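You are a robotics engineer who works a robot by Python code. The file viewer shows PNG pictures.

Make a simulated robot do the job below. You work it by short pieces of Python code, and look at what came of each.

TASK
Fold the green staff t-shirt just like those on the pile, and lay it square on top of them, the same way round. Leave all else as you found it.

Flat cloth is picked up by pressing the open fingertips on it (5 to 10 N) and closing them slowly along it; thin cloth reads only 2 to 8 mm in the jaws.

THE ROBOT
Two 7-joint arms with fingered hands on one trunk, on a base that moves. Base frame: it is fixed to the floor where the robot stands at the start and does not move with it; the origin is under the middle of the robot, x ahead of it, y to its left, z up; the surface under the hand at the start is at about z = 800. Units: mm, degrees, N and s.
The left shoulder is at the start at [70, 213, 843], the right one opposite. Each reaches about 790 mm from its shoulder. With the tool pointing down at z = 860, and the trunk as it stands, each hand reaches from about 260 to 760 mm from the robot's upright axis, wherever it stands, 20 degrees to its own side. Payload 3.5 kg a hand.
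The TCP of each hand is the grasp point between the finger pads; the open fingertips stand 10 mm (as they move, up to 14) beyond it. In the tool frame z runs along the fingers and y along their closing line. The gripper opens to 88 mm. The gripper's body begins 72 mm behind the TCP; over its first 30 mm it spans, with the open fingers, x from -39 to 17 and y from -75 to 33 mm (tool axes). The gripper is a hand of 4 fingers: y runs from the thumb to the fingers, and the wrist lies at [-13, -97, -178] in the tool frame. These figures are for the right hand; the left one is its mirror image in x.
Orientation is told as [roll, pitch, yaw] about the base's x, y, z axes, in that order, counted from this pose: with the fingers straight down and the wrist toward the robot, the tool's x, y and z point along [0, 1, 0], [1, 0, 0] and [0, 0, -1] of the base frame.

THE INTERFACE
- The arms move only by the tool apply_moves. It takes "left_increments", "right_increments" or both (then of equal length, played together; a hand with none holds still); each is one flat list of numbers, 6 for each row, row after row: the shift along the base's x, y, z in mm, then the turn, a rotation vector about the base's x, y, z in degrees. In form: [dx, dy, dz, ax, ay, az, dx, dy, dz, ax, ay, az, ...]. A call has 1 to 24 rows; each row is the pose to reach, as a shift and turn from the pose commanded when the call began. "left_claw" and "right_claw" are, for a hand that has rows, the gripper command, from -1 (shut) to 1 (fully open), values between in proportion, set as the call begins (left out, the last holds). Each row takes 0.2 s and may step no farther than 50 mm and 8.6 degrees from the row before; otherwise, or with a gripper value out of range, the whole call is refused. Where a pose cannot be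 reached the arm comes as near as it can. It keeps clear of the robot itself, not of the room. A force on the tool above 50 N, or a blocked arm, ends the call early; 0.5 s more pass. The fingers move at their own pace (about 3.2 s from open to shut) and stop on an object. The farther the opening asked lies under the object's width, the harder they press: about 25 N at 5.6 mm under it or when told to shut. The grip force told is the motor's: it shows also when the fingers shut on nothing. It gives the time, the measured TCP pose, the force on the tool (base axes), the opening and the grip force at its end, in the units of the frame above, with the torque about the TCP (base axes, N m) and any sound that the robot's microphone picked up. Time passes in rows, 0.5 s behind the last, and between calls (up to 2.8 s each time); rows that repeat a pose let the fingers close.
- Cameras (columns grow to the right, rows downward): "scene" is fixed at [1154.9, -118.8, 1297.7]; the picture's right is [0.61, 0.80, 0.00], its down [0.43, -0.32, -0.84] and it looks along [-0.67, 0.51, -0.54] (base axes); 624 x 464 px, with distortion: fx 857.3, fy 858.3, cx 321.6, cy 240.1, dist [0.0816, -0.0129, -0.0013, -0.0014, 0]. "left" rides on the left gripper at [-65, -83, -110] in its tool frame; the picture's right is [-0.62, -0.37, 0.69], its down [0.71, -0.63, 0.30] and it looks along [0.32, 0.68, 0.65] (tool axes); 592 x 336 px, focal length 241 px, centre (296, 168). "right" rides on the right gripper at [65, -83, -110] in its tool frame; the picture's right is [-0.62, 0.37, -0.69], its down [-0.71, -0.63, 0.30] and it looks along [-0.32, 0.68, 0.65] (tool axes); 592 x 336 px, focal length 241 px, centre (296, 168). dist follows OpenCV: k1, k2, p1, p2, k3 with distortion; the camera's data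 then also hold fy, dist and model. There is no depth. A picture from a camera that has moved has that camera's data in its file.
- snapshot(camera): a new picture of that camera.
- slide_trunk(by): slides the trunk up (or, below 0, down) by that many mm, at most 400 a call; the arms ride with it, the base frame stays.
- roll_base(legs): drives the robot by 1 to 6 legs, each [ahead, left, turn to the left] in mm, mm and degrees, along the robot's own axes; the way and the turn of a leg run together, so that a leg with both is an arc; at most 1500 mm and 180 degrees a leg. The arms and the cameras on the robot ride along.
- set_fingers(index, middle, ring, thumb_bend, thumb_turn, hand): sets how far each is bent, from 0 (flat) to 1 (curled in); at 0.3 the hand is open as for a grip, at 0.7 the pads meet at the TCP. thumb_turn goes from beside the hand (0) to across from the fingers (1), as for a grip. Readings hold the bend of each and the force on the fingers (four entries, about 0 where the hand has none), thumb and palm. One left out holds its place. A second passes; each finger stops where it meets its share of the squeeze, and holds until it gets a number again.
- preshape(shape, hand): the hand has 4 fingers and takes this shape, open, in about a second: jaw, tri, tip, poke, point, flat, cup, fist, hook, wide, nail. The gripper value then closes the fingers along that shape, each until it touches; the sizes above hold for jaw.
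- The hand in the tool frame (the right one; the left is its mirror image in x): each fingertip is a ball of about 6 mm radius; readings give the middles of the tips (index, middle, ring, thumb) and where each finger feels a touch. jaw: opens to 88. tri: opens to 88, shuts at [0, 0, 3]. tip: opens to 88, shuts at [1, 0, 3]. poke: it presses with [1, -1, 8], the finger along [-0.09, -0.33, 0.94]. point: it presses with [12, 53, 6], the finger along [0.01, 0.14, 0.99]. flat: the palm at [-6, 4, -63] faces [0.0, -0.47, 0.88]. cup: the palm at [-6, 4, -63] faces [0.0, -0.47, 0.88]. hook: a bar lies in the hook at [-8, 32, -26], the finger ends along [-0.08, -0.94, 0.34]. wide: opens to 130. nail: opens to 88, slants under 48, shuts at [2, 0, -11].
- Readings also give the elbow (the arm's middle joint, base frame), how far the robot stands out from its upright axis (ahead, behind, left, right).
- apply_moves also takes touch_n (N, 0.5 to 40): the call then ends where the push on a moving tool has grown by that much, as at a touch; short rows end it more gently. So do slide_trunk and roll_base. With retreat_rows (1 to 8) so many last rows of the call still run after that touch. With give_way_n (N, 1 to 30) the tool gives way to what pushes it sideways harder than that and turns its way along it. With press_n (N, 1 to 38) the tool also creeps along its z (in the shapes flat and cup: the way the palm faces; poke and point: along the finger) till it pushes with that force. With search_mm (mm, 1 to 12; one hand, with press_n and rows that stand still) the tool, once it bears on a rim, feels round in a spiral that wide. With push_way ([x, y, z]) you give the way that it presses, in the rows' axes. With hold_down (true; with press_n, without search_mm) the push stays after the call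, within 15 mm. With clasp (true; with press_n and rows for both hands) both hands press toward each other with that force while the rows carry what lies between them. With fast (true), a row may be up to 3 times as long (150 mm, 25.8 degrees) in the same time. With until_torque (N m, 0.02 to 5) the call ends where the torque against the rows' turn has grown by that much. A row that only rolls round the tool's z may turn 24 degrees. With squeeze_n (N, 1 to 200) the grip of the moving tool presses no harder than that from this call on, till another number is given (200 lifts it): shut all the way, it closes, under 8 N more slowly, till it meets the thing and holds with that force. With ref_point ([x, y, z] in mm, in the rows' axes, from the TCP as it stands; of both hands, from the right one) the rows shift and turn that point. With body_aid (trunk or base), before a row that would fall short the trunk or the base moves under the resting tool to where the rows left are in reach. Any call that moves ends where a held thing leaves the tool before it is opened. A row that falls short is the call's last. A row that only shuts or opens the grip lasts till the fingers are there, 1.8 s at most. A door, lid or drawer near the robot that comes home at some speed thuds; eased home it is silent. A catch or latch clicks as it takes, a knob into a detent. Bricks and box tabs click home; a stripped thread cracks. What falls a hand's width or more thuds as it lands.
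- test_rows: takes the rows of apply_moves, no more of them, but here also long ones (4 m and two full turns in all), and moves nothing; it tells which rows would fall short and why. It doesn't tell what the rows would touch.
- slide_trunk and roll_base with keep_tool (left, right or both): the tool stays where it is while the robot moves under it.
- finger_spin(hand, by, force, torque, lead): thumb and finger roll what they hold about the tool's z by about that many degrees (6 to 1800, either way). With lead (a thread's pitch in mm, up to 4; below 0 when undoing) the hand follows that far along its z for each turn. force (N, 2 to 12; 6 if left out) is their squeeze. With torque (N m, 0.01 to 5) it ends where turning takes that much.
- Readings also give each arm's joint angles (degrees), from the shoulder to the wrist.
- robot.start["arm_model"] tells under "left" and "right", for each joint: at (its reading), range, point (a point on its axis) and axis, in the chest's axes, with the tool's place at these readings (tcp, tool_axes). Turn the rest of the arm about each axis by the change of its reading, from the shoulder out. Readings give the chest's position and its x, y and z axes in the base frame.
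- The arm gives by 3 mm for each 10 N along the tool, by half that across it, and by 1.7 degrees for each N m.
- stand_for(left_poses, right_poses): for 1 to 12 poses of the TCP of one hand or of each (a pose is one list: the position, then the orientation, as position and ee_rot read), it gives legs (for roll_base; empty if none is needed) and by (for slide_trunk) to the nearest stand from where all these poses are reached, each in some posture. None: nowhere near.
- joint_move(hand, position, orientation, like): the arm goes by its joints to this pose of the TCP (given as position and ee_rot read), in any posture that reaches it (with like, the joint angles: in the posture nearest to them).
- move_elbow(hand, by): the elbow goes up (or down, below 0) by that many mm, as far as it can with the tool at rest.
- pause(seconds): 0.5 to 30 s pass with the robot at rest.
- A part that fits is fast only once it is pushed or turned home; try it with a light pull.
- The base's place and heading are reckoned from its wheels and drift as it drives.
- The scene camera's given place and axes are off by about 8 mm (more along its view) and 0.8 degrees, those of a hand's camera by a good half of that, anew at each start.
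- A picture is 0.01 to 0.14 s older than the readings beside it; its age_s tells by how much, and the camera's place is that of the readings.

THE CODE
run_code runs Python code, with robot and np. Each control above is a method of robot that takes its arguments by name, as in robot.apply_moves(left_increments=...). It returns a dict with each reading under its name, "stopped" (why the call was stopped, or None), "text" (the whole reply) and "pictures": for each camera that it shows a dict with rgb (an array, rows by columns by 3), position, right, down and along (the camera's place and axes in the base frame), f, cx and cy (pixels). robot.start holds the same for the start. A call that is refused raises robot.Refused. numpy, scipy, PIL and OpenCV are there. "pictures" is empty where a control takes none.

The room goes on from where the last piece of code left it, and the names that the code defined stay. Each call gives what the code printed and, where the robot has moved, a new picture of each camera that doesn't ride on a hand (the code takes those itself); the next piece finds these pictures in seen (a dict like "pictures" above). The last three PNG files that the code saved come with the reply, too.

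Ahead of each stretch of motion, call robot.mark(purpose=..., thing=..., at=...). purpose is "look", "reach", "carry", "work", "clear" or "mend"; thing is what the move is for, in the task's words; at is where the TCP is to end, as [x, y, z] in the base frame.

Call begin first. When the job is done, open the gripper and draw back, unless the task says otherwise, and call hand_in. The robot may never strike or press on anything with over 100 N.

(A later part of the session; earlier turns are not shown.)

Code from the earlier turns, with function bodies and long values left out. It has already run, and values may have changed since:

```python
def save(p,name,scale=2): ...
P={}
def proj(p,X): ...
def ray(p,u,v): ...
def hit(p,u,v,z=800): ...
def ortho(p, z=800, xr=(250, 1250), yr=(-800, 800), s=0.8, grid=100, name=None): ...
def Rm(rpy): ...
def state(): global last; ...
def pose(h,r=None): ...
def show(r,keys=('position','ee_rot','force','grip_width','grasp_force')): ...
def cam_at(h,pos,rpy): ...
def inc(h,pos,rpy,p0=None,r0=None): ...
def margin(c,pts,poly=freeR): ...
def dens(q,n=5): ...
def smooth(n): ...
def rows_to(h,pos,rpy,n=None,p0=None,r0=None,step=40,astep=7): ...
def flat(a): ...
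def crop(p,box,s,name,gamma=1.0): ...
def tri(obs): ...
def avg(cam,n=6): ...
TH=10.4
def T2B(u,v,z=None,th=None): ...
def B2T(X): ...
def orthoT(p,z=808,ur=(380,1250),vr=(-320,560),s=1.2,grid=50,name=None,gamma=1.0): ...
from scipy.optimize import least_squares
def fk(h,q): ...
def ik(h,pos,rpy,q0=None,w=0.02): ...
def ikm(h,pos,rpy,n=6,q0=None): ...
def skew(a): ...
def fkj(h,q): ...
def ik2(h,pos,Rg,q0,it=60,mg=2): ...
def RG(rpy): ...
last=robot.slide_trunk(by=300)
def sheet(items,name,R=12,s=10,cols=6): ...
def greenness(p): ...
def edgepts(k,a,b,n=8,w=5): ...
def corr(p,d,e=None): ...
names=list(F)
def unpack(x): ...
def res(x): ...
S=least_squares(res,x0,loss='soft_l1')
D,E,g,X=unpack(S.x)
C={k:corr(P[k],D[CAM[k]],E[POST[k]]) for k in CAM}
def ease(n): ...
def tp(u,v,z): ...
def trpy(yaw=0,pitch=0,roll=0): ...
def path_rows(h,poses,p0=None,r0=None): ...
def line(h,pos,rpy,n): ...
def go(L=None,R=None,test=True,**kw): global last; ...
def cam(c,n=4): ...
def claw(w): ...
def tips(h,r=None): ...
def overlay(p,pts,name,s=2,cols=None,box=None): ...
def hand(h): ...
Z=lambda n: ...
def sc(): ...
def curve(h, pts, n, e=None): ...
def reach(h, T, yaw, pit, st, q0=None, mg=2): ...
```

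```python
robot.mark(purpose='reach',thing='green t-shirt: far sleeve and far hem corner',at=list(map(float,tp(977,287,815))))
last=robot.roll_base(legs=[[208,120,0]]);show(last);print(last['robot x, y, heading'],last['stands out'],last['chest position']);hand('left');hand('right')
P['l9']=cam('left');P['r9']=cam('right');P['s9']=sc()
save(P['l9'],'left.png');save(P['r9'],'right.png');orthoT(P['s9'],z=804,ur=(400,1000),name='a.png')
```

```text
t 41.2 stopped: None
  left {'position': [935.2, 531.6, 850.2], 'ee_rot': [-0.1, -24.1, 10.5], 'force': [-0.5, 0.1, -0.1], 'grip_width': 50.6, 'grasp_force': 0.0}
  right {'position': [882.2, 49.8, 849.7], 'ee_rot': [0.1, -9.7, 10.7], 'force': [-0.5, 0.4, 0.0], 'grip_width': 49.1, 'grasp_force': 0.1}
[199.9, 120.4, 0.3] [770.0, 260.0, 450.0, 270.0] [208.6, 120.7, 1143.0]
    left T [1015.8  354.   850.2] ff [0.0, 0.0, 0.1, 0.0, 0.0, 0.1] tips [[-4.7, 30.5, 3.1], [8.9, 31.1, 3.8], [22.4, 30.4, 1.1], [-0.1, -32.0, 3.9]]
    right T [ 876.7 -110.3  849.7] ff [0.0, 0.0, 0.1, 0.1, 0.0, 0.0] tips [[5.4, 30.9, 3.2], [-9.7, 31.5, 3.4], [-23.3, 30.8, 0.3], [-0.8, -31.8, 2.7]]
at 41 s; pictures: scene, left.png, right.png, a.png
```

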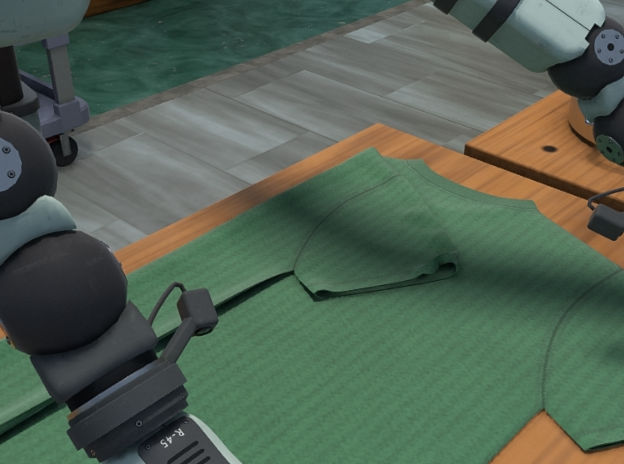

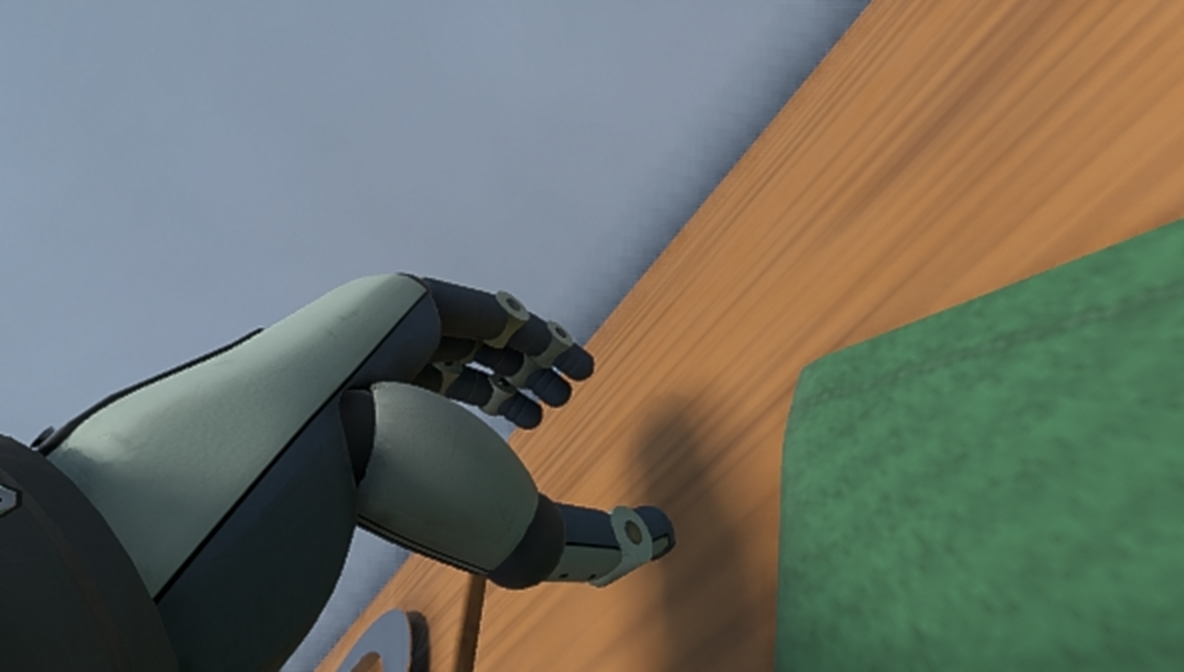

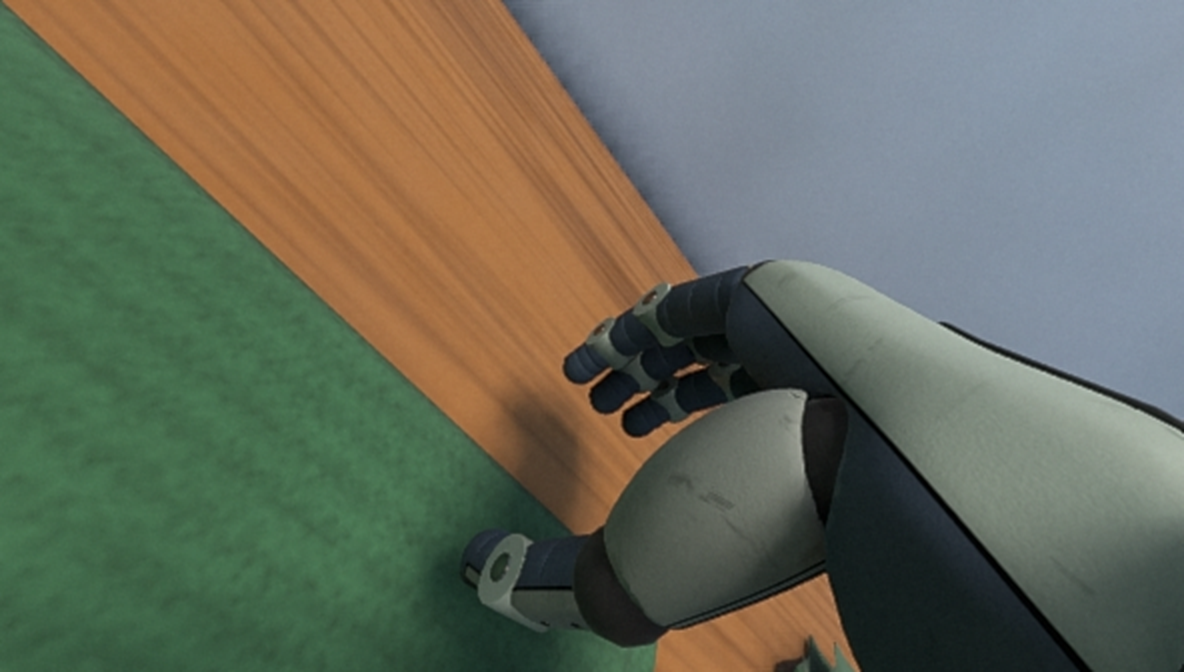

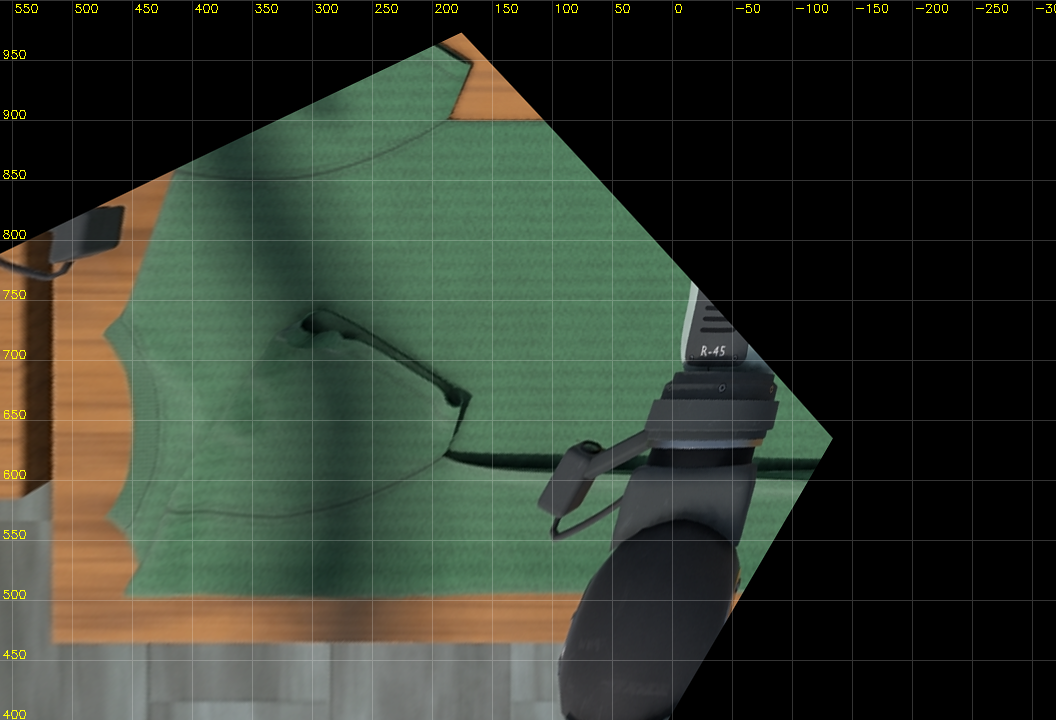

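```python
TL=np.array([[536.53,292.03,842.54],[536.23,305.33,844.34],[535.33,319.63,847.04],[468.83,296.63,844.46]]);TR=np.array([[646.23,-188.56,843.41],[647.53,-202.47,843.38],[646.64,-216.37,846.66],[583.9,-193.33,843.8]])
TL=T2B(TL[:,0],TL[:,1],TL[:,2]);TR=T2B(TR[:,0],TR[:,1],TR[:,2])
oL=np.array([(289,181),(277.2,193.5),(262.5,204.7),(330,270)]);oR=np.array([(288.5,184.7),(302.2,198),(318.7,210.2),(243,277.5)]);oS=np.array([(303.5,170),(263.7,147.7)])
def res2(x):
    D,E,_,X=unpack(x);r=list(res(x))
    w=np.array([1,1,1,2])[:,None]
    r+=list(((proj(corr(P['l3'],D['left']),TL)-oL)/w).ravel())+list(((proj(corr(P['r3'],D['right']),TR)-oR)/w).ravel())
    r+=list(((proj(corr(P['scene'],D['scene']),TL[[0,3]])-oS)/2.5).ravel())
    r.append((x[36]-800)/1.5)
    return np.array(r)
S2=least_squares(res2,S.x,loss='soft_l1');D2,E2,g2,X2=unpack(S2.x)
print(S2.cost,D2,E2,g2,sep='\n');print(res2(S2.x)[-21:])
for n,Xi in zip(names,X2): print(n,B2T(Xi),end='; ')
D1=D;D=D2
P['l9']=cam('left');P['r9']=cam('right');P['s9']=sc()
print();print('tip',[B2T(hit(P['l9'],u/2,v/2,804)).round() for u,v in ((803,367),(780,480),(1180,218))])
print('edge',[B2T(hit(P['r9'],u/2,v/2,803)).round() for u,v in ((2,5),(300,280),(575,530),(654,665))])
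print('scene',[B2T(hit(P['s9'],u,v,803)).round() for u,v in ((416,159.5),(531,200),(544,408),(490,462),(587,451),(375,148),(130,274))])
```

```text
19.229094345494364
{'scene': array([ 3.45,  3.32, 13.59, -0.33,  0.38, -0.31]), 'left': array([ 4.07, -5.84, -0.75, -0.47,  0.11,  0.35]), 'right': array([ 3.28, -4.12, 11.  ,  0.07,  0.43, -0.1 ])}
{'a': array([-1.01, -0.9 , -0.39,  0.08,  0.1 ,  0.04]), 'b': array([ 1.66,  0.44,  0.  ,  0.02, -0.1 ,  0.01]), 'c': array([-1.15, -0.38,  0.58, -0.05,  0.07, -0.07]), None: None}
[ 800.31  803.12   10.54  582.48 1078.88 -225.4 ]
[ 0.37 -0.45 -0.38 -0.73  0.71  1.12 -1.85  0.11  0.13 -0.14 -0.04 -0.66
 -1.27  0.53  1.77  0.25 -0.13 -0.17 -0.35 -0.06  0.21]
armpit [580.51 184.07 802.18]; slow [535.6  165.33 804.35]; stip [449.72 299.72 803.37]; seam [619.54 410.73 802.88]; neck [755.67 475.46 802.81]; flow [1131.36  164.45  803.81]; farm [1084.35  181.87  802.68]; k0 [484.58 -16.82 800.46]; k1 [1104.94 -627.37  800.28]; k2 [ 861.8  -784.37  800.3 ]; k3 [ 611.5  -609.72  800.31]; pneck [ 991.16 -523.33  819.75]; pspout [ 796.78 -434.54  836.64]; ptxt [ 750.89 -561.22  835.74]; pc [ 654.51 -653.33  826.15]; pot [671.09 599.43 800.6 ]; 
tip [array([1032.,  300.,  804.]), array([1002.,  326.,  804.]), array([989., 223., 804.])]
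edge [array([894.,  62., 803.]), array([895., -28., 803.]), array([ 897., -164.,  803.]), array([ 876., -225.,  803.])]
scene [array([569., 460., 803.]), array([723., 468., 803.]), array([904., 183., 803.]), array([903., 105., 803.]), array([950., 164., 803.]), array([512., 449., 803.]), array([511.,  73., 803.])]
at 41 s; pictures: none, as the robot has not moved
```

```python
r=go(curve('left',[(985,298,842,0,-5),(979,290,817,0,0)],7),curve('right',[(866,-186,840,0,-2),(864,-196,816,0,0)],7),left_claw=claw(38),right_claw=claw(38))
if r:
    go(Z(5),Z(5),test=False,press_n=7);hand('left');hand('right');print(last['left_torque'],last['right_torque'])
    for h in ('left','right'):
        p=cam(h,2);P[h[0]+'10']=p;save(p,h+'.png')
```

```text
t 43.8 stopped: None
  left {'position': [910.5, 463.1, 816.5], 'ee_rot': [-0.1, -0.1, 10.3], 'force': [0.1, -0.1, 0.2], 'grip_width': 36.9, 'grasp_force': 0.0}
  right {'position': [886.2, -36.1, 816.4], 'ee_rot': [0.1, -0.2, 10.6], 'force': [-0.3, 0.1, -0.3], 'grip_width': 38.9, 'grasp_force': 0.1}
t 45.3 stopped: None
  left {'position': [911.2, 462.4, 812.8], 'ee_rot': [-0.2, -0.5, 10.3], 'force': [0.1, -0.5, 7.0], 'grip_width': 38.2, 'grasp_force': 0.1}
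  right {'position': [885.8, -36.2, 810.0], 'ee_rot': [0.1, -0.3, 10.6], 'force': [-0.4, 0.5, 7.6], 'grip_width': 39.1, 'grasp_force': 0.1}
    left T [979.7 290.3 812.8] ff [0.0, 0.0, 0.0, 0.0, 0.0, 0.0] tips [[-4.5, 24.8, 2.8], [9.5, 24.5, 2.3], [23.1, 25.7, 0.9], [0.0, -26.1, 1.9]]
    right T [ 864.7 -195.5  810. ] ff [0.1, 0.0, 0.0, 0.0, 0.0, 0.0] tips [[5.4, 24.9, 2.6], [-10.3, 25.6, 3.0], [-22.7, 25.5, 0.9], [0.1, -26.0, 2.1]]
[0.01, 0.0, 0.03] [-0.1, 0.16, -0.05]
at 45 s; pictures: scene, left.png, right.png
```

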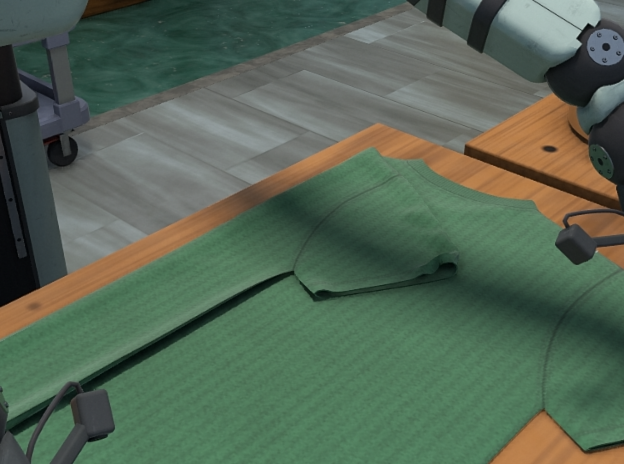

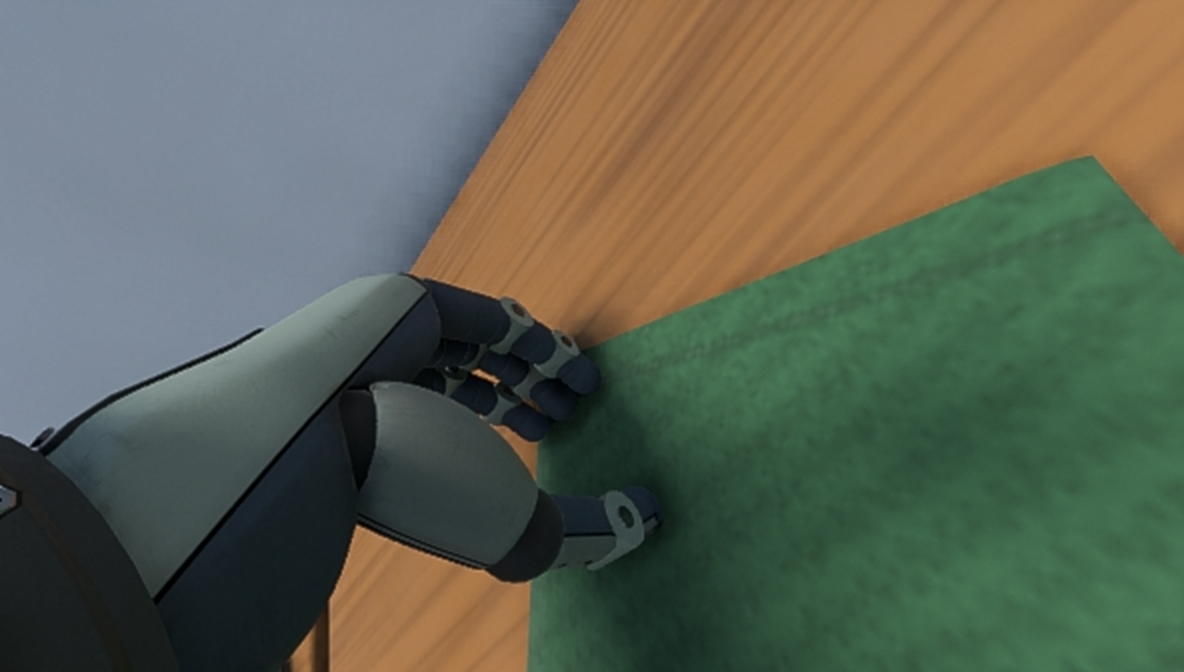

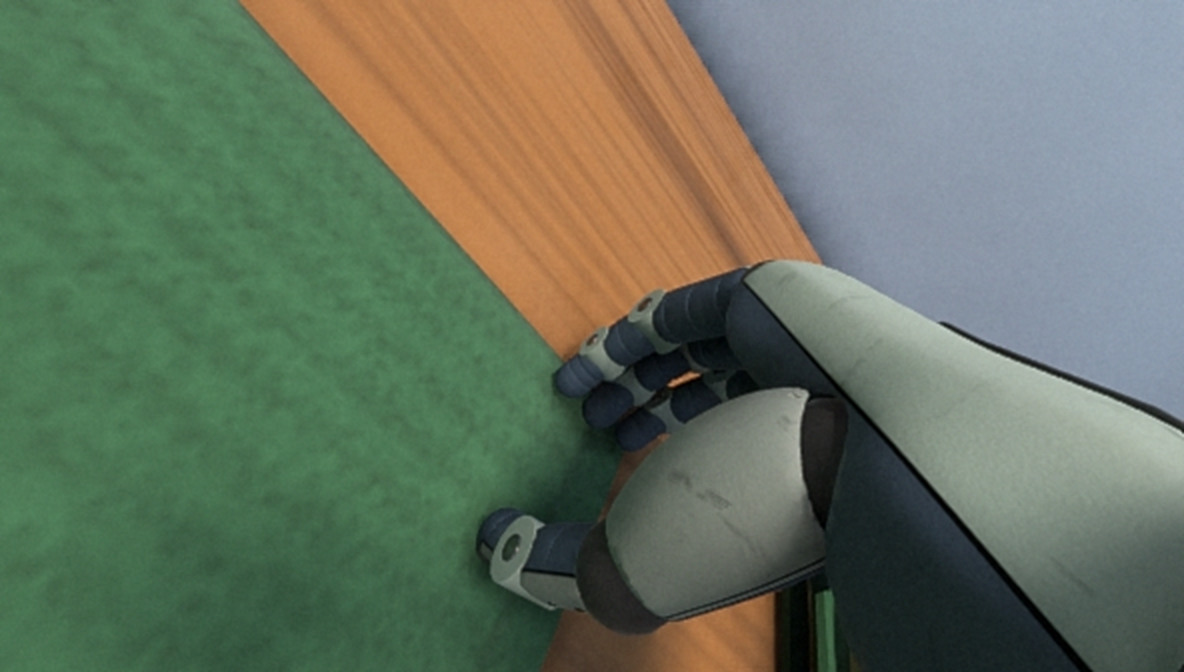

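```python
def shift_rows(du,dv,n,hold,pitch=0):
    d=np.r_[T2B(du,dv),0];ax=np.r_[T2B(0,1),0]*pitch
    return np.array([np.r_[d*min(1,(i+1)/n),ax] for i in range(n+hold)])
go(shift_rows(-17,0,6,3),shift_rows(-17,0,6,3,1.2),test=False,press_n=7,left_claw=-1,right_claw=-1);hand('left');hand('right')
for h in ('left','right'):
    p=cam(h,2);P[h[0]+'11']=p;save(p,h+'.png')
s_=sc();orthoT(s_,z=804,ur=(400,1000),name='a.png')
```

```text
t 47.6 stopped: None
  left {'position': [893.9, 459.1, 813.4], 'ee_rot': [0.1, -0.3, 10.3], 'force': [-0.3, -0.3, 7.8], 'grip_width': 0.0, 'grasp_force': 25.3}
  right {'position': [870.1, -39.2, 810.8], 'ee_rot': [-0.1, 0.9, 10.6], 'force': [0.8, 0.5, 7.8], 'grip_width': 0.0, 'grasp_force': 21.3}
    left T [962.1 290.2 813.4] ff [0.1, 0.0, 0.1, 0.0, 0.0, 0.0] tips [[-7.8, 2.0, 3.0], [10.2, 1.2, 4.0], [23.4, -2.0, 1.8], [0.0, -9.2, 3.3]]
    right T [ 848.7 -195.6  810.8] ff [0.0, 0.1, 0.1, 0.0, 0.1, 0.0] tips [[4.8, 4.6, 4.2], [-8.4, 0.4, 4.5], [-22.0, -0.2, -0.1], [1.3, -10.0, 2.7]]
at 48 s; pictures: scene, left.png, right.png, a.png
```

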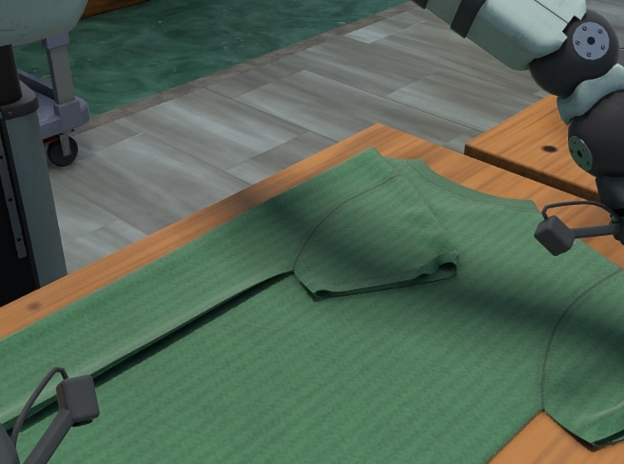

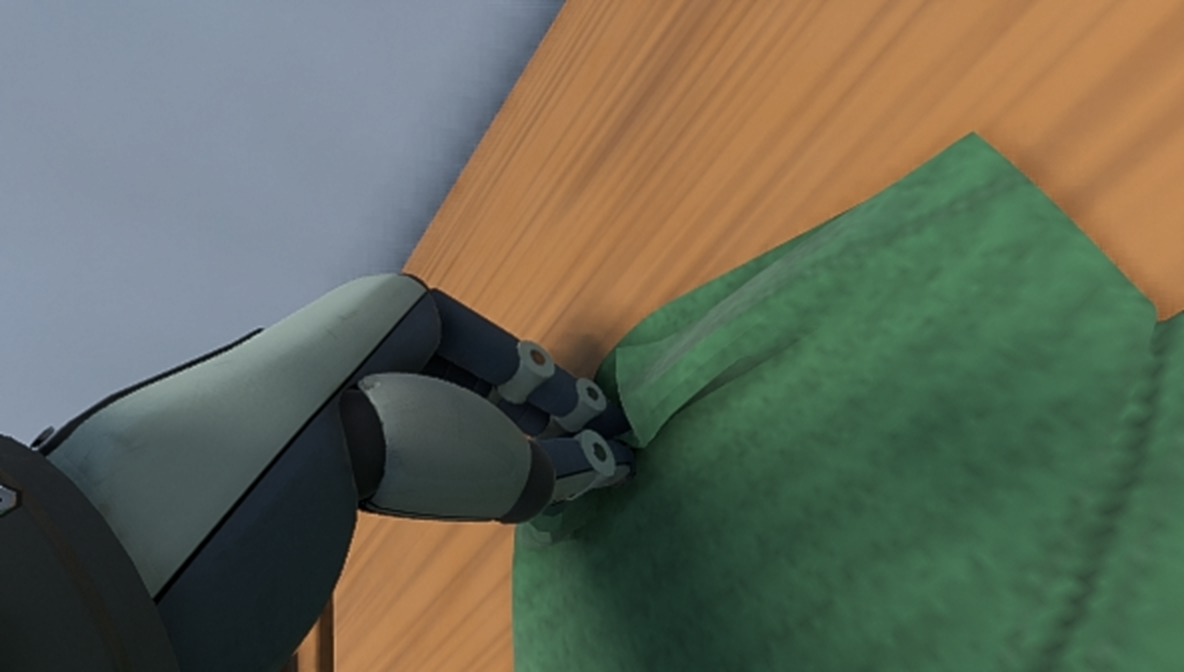

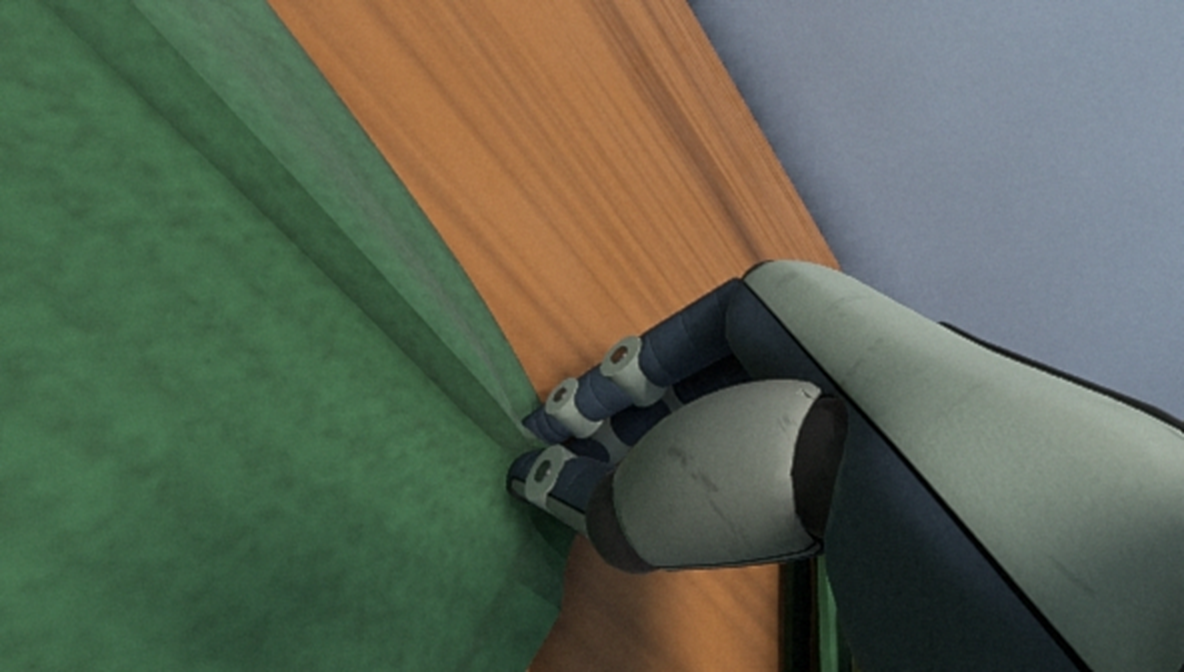

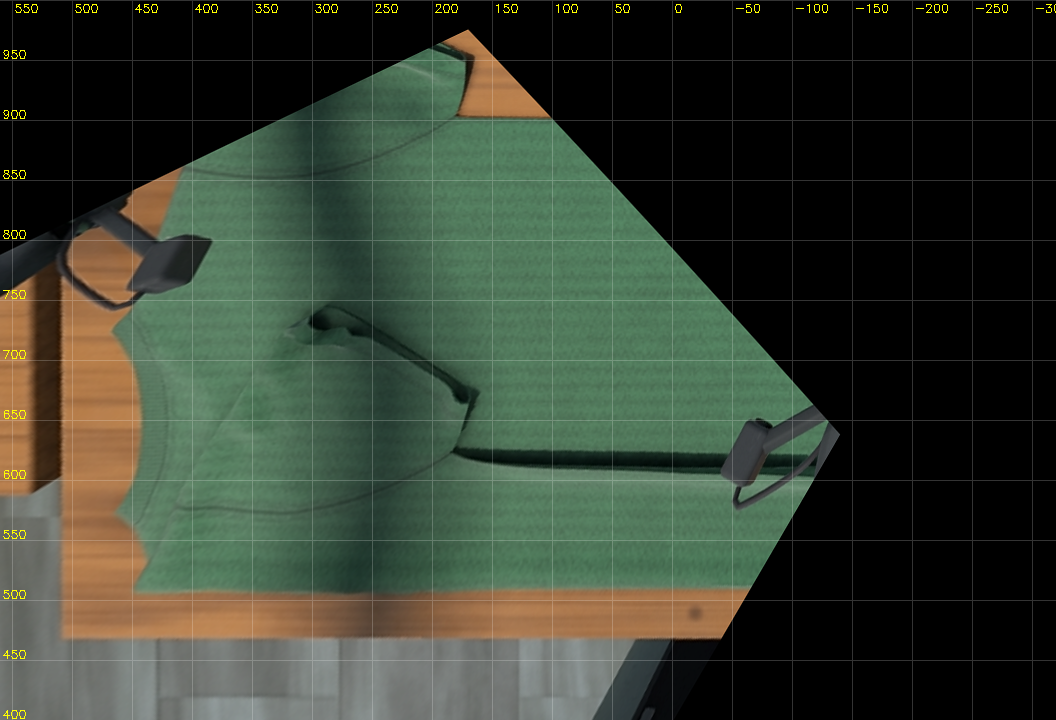

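```python
robot.mark(purpose='work',thing='green t-shirt: fold the far side in',at=list(map(float,tp(615,290,842))))
r=go(curve('left',[(950,290,850,0,0),(915,290,910,0,0),(880,290,945,0,-3)],9),curve('right',[(847,-195,825,0,1),(843,-195,842,0,0),(836,-195,856,0,-5)],9))
if r:
    s_=sc();save(s_,'a.png',1);save(cam('right',1),'right.png',1);save(cam('left',1),'left.png',1);hand('left');hand('right')
```

```text
t 51.3 stopped: None
  left {'position': [813.4, 444.3, 940.7], 'ee_rot': [0.2, -2.6, 10.3], 'force': [0.1, -0.2, -0.4], 'grip_width': 0.0, 'grasp_force': 24.9}
  right {'position': [856.5, -41.3, 850.9], 'ee_rot': [0.2, -4.4, 10.1], 'force': [-0.1, 0.5, -0.5], 'grip_width': 0.0, 'grasp_force': 24.5}
    left T [880.2 290.2 940.7] ff [0.1, 0.0, 0.1, 0.0, 0.0, 0.1] tips [[-5.8, 1.9, 2.9], [10.2, 1.2, 4.0], [23.4, -2.0, 1.8], [0.1, -8.4, 3.1]]
    right T [ 835.  -195.2  850.9] ff [0.0, 0.1, 0.0, 0.0, 0.0, 0.1] tips [[5.5, 5.4, 4.4], [-10.6, -0.2, 2.8], [-22.0, -0.2, -0.1], [1.2, -8.1, 2.4]]
at 52 s; pictures: scene, a.png, right.png, left.png
```

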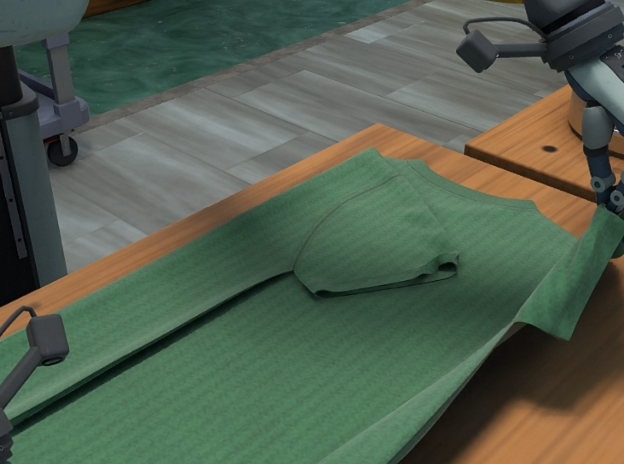

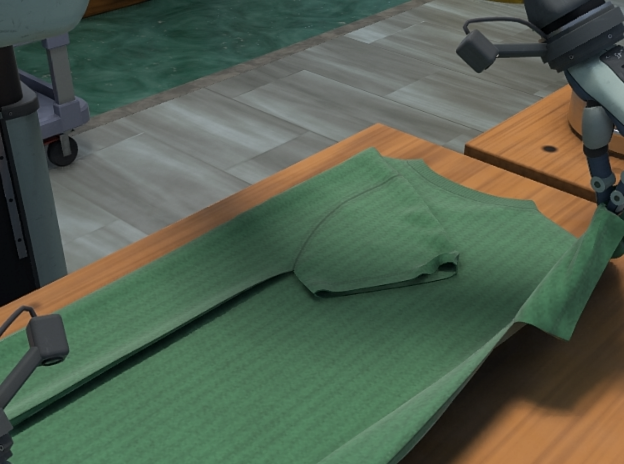

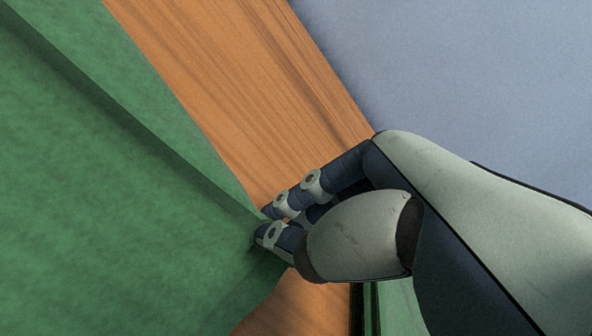

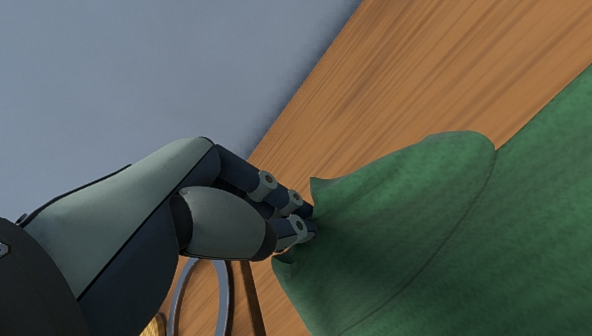

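```python
def leg(u,v,hd=None):
    x,y,th=last['robot x, y, heading'];d=T2B(u,v)-[x,y];a=np.radians(th)
    return [float(d[0]*np.cos(a)+d[1]*np.sin(a)),float(-d[0]*np.sin(a)+d[1]*np.cos(a)),0.0 if hd is None else float(hd+TH-th)]
def stand():
    x,y,th=last['robot x, y, heading'];return np.r_[B2T(np.array([x,y,0.]))[:2],th-TH,last['chest position'][2]]
st=stand();print(st)
last=robot.roll_base(legs=[leg(st[0]-94,st[1])]);show(last);hand('left');hand('right');print(stand())
r=go(curve('left',[(730,290,932,0,-6),(660,290,890,0,-10),(615,290,844,0,-10)],11),curve('right',[(736,-195,848,0,-10),(731,-195,842,0,-15),(727,-195,836,0,-20)],11))
hand('left');hand('right')
s_=sc();orthoT(s_,z=806,ur=(400,1000),name='a.png')
for h in ('left','right'):
    p=cam(h,2);P[h[0]+'12']=p;save(p,h+'.png')
```

```text
[ 218.35   82.34  -10.1  1143.1 ]
t 53.3 stopped: None
  left {'position': [721.4, 427.1, 940.0], 'ee_rot': [0.2, -2.6, 10.3], 'force': [0.3, -0.4, -0.2], 'grip_width': 0.0, 'grasp_force': 24.9}
  right {'position': [764.0, -58.6, 850.5], 'ee_rot': [0.1, -4.6, 10.1], 'force': [-0.1, 0.7, -0.2], 'grip_width': 0.0, 'grasp_force': 24.8}
    left T [786.6 289.9 940. ] ff [0.0, 0.1, 0.0, 0.0, 0.1, 0.0] tips [[-5.8, 1.9, 2.9], [10.2, 1.2, 4.0], [23.4, -2.0, 1.8], [0.1, -8.4, 3.1]]
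    right T [ 740.9 -195.6  850.5] ff [0.0, 0.0, 0.1, 0.0, 0.0, 0.0] tips [[5.5, 5.4, 4.4], [-10.0, -0.4, 3.9], [-22.0, -0.2, -0.1], [1.2, -8.1, 2.4]]
[ 127.16   82.4   -10.   1142.4 ]
t 57.1 stopped: None
  left {'position': [551.8, 396.5, 844.6], 'ee_rot': [0.0, -9.9, 10.7], 'force': [0.2, -0.3, -0.1], 'grip_width': 0.0, 'grasp_force': 24.7}
  right {'position': [750.3, -60.8, 836.1], 'ee_rot': [0.0, -20.2, 10.5], 'force': [-0.8, 0.9, -0.7], 'grip_width': 0.0, 'grasp_force': 24.8}
    left T [614.3 290.4 844.6] ff [0.1, 0.0, 0.0, 0.0, 0.0, 0.0] tips [[-5.8, 1.9, 2.9], [10.2, 1.2, 4.0], [23.4, -2.0, 1.8], [0.1, -7.0, 2.3]]
    right T [ 727.  -195.2  836.1] ff [0.0, 0.0, 0.0, 0.0, 0.1, 0.0] tips [[5.5, 5.4, 4.4], [-10.0, -0.4, 3.9], [-22.0, -0.2, -0.1], [1.2, -8.1, 2.4]]
at 57 s; pictures: scene, a.png, left.png, right.png
```

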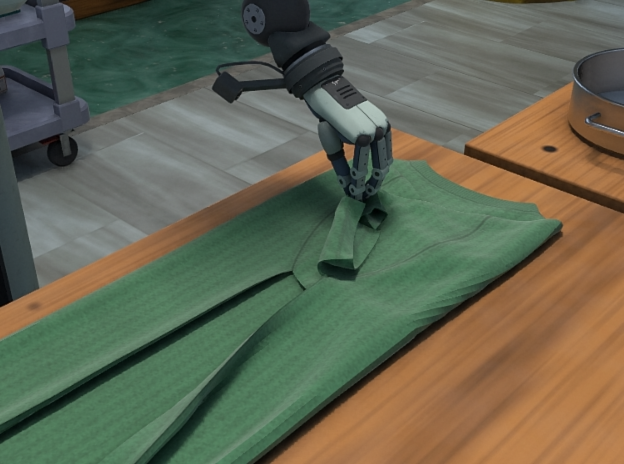

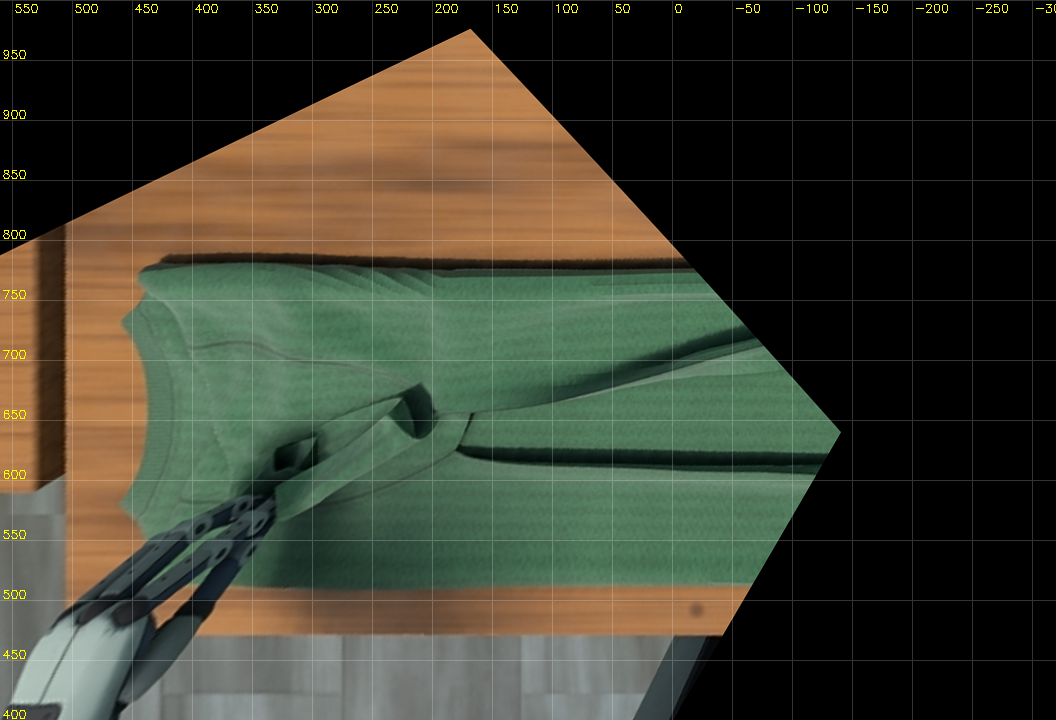

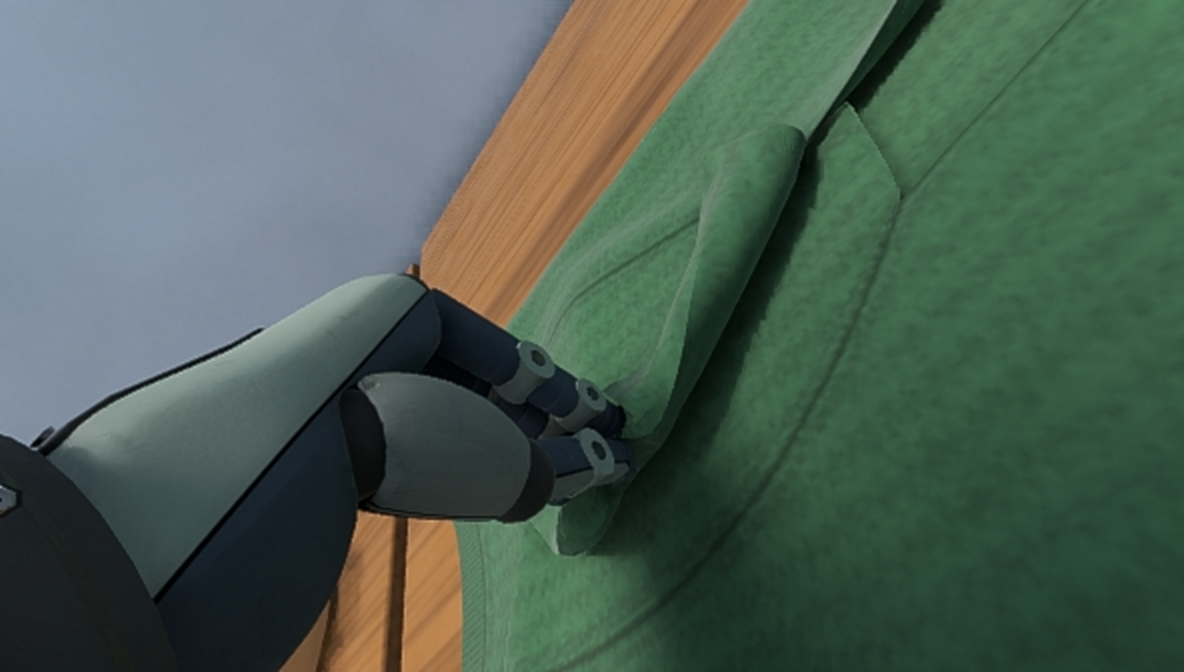

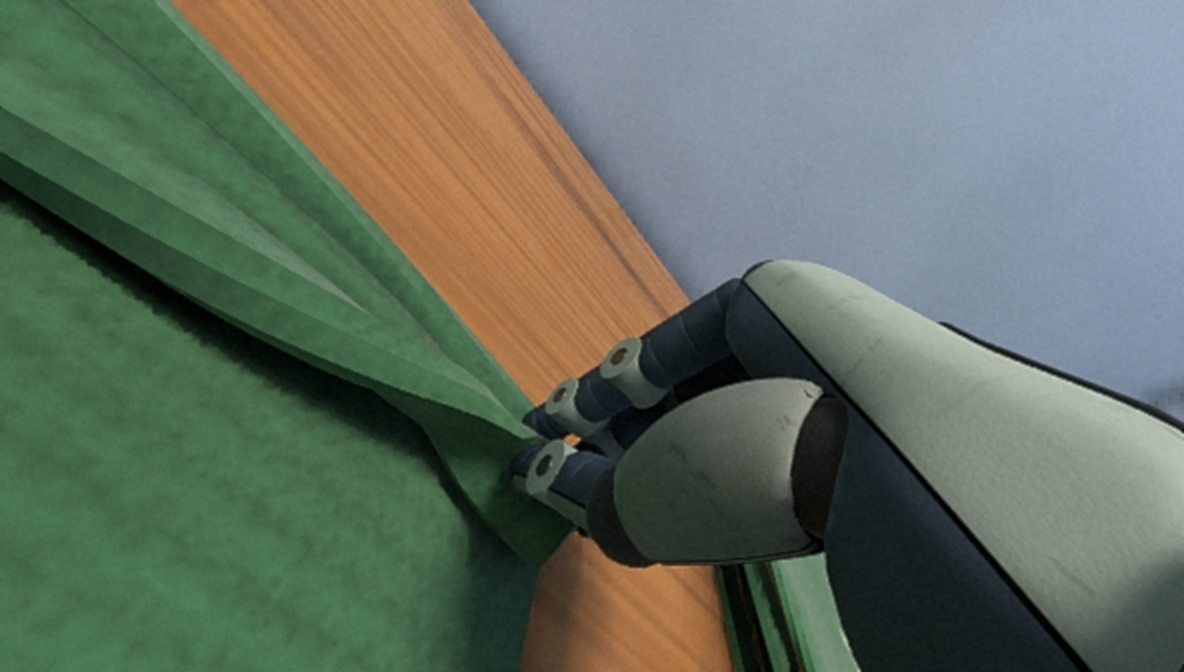

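```python
r=go(curve('left',[(616,290,846,0,0),(626,287,848,0,14)],11),curve('right',[(728,-195,838,0,-5),(734,-193,841,0,12)],11),left_claw=claw(60),right_claw=claw(56))
hand('left');hand('right');print(B2T(tips('left')),B2T(tips('right')))
s_=sc();P['s13']=s_;crop(s_,(250,130,500,330),5,'a.png',0.7)
for h in ('left','right'):
    p=cam(h,2);P[h[0]+'13']=p;save(p,h+'.png')
```

```text
t 59.9 stopped: None
  left {'position': [563.8, 395.7, 847.9], 'ee_rot': [0.0, 13.8, 10.1], 'force': [0.4, 0.0, -0.1], 'grip_width': 61.4, 'grasp_force': 0.1}
  right {'position': [756.6, -56.4, 841.3], 'ee_rot': [0.1, 12.0, 10.6], 'force': [0.3, 0.3, 0.6], 'grip_width': 55.3, 'grasp_force': 0.1}
    left T [626.  287.4 847.9] ff [0.0, 0.0, 0.0, 0.0, 0.0, 0.0] tips [[-5.6, 36.1, 3.4], [9.2, 36.9, 3.9], [22.6, 36.3, -0.1], [0.1, -36.3, 3.3]]
    right T [ 734.  -192.1  841.3] ff [0.0, 0.1, 0.0, 0.0, 0.0, 0.1] tips [[5.1, 33.7, 2.8], [-9.1, 34.2, 2.9], [-23.3, 33.5, -0.2], [-0.5, -34.4, 2.5]]
[[660.19 281.64 835.99]
 [660.92 296.44 835.31]
 [661.36 309.84 839.34]
 [589.93 287.71 853.35]] [[ 766.35 -186.84  831.56]
 [ 766.87 -201.03  831.34]
 [ 766.87 -215.24  834.49]
 [ 699.82 -192.67  846.01]]
at 60 s; pictures: scene, a.png, left.png, right.png
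```

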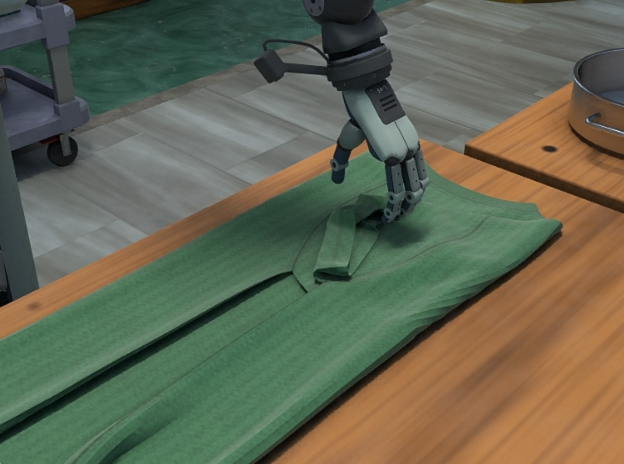

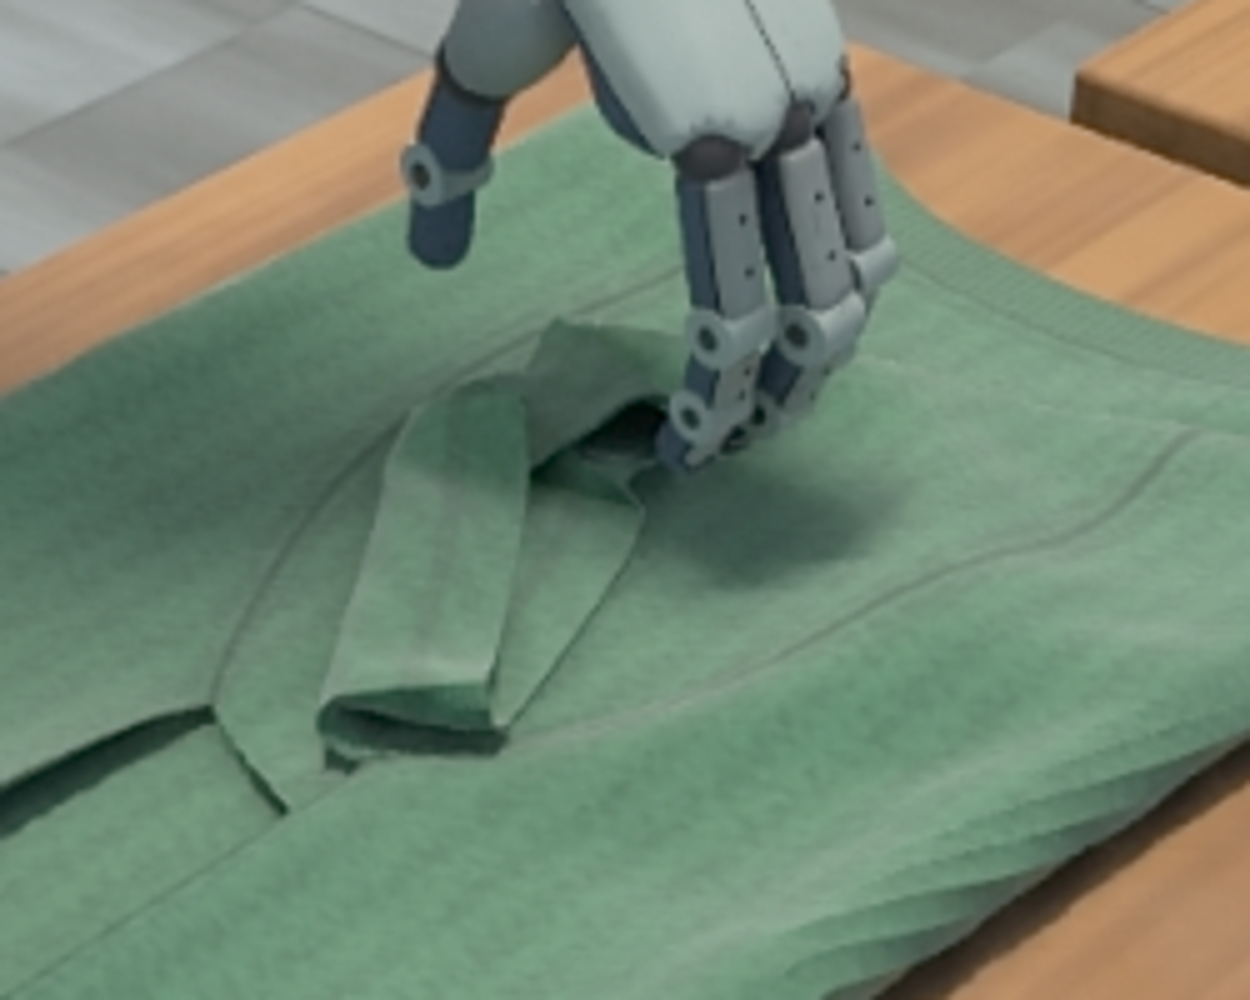

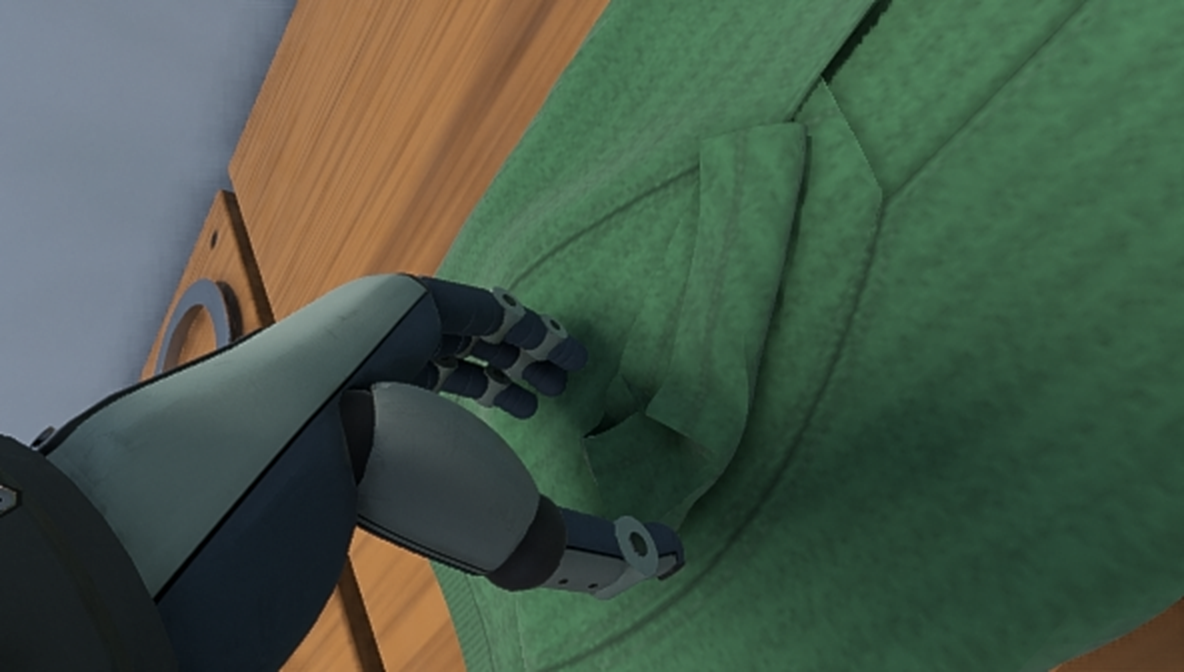

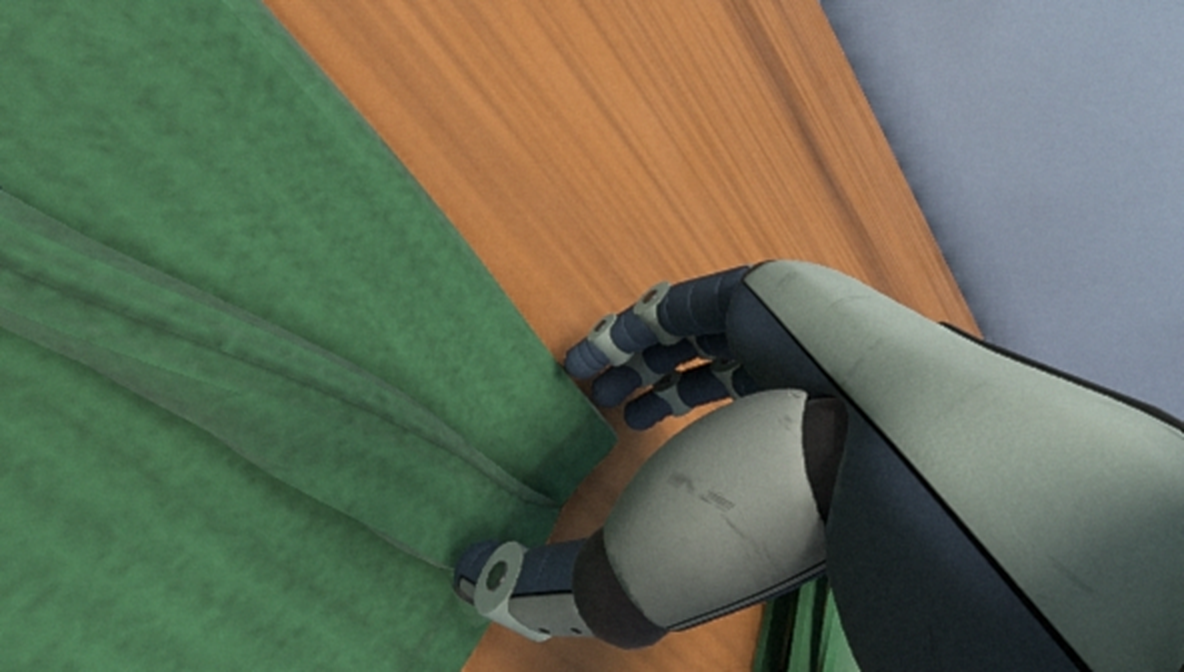

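```python
for n,a,b in (('corner',(350,70),(348,266)),('kink low',(310,189),(378.4,231.6)),('kink top',(322.5,206),(355,207)),('tip',(292.5,218.5),(382,210)),('nearsleeve',(411,38.5),(307,292)),('idx',(284.5,177),(386,220))):
    X,e=tri([(P['l13'],*a),(P['s13'],*b)]);print(n,B2T(X),e)
for z in (808,816): print([B2T(hit(P['l13'],u/2,v/2,z)).round() for u,v in ((515,282),(600,215),(690,172))],[B2T(hit(P['s13'],250+u/5,130+v/5,z)).round() for u,v in ((1000,548),(850,620),(620,715))])
orthoT(P['r13'],z=810,ur=(600,850),vr=(-300,50),s=3,grid=25,name='a.png',gamma=0.7)
orthoT(P['s13'],z=810,ur=(480,830),vr=(-150,480),s=2,grid=25,name='b.png',gamma=0.7)
```

```text
corner [682.14 199.03 828.9 ] [[-0.0, -0.0], [0.0, -0.1]]
kink low [650.83 283.27 814.7 ] [[-0.9, 0.1], [-0.5, 0.3]]
kink top [625.31 274.43 837.5 ] [[-1.7, 0.2], [-0.9, 0.5]]
tip [638.8  303.57 827.  ] [[-0.7, 0.1], [-0.3, 0.2]]
nearsleeve [669.16 158.81 814.1 ] [[3.2, -1.0], [2.0, -0.4]]
idx [661.71 283.3  834.7 ] [[1.7, -0.4], [1.0, -0.9]]
[array([732., 299., 808.]), array([715., 245., 808.]), array([692., 208., 808.])] [array([709., 331., 808.]), array([702., 288., 808.]), array([689., 231., 808.])]
[array([724., 295., 816.]), array([708., 244., 816.]), array([686., 208., 816.])] [array([715., 320., 816.]), array([709., 278., 816.]), array([696., 222., 816.])]
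at 60 s; pictures: a.png, b.png
```

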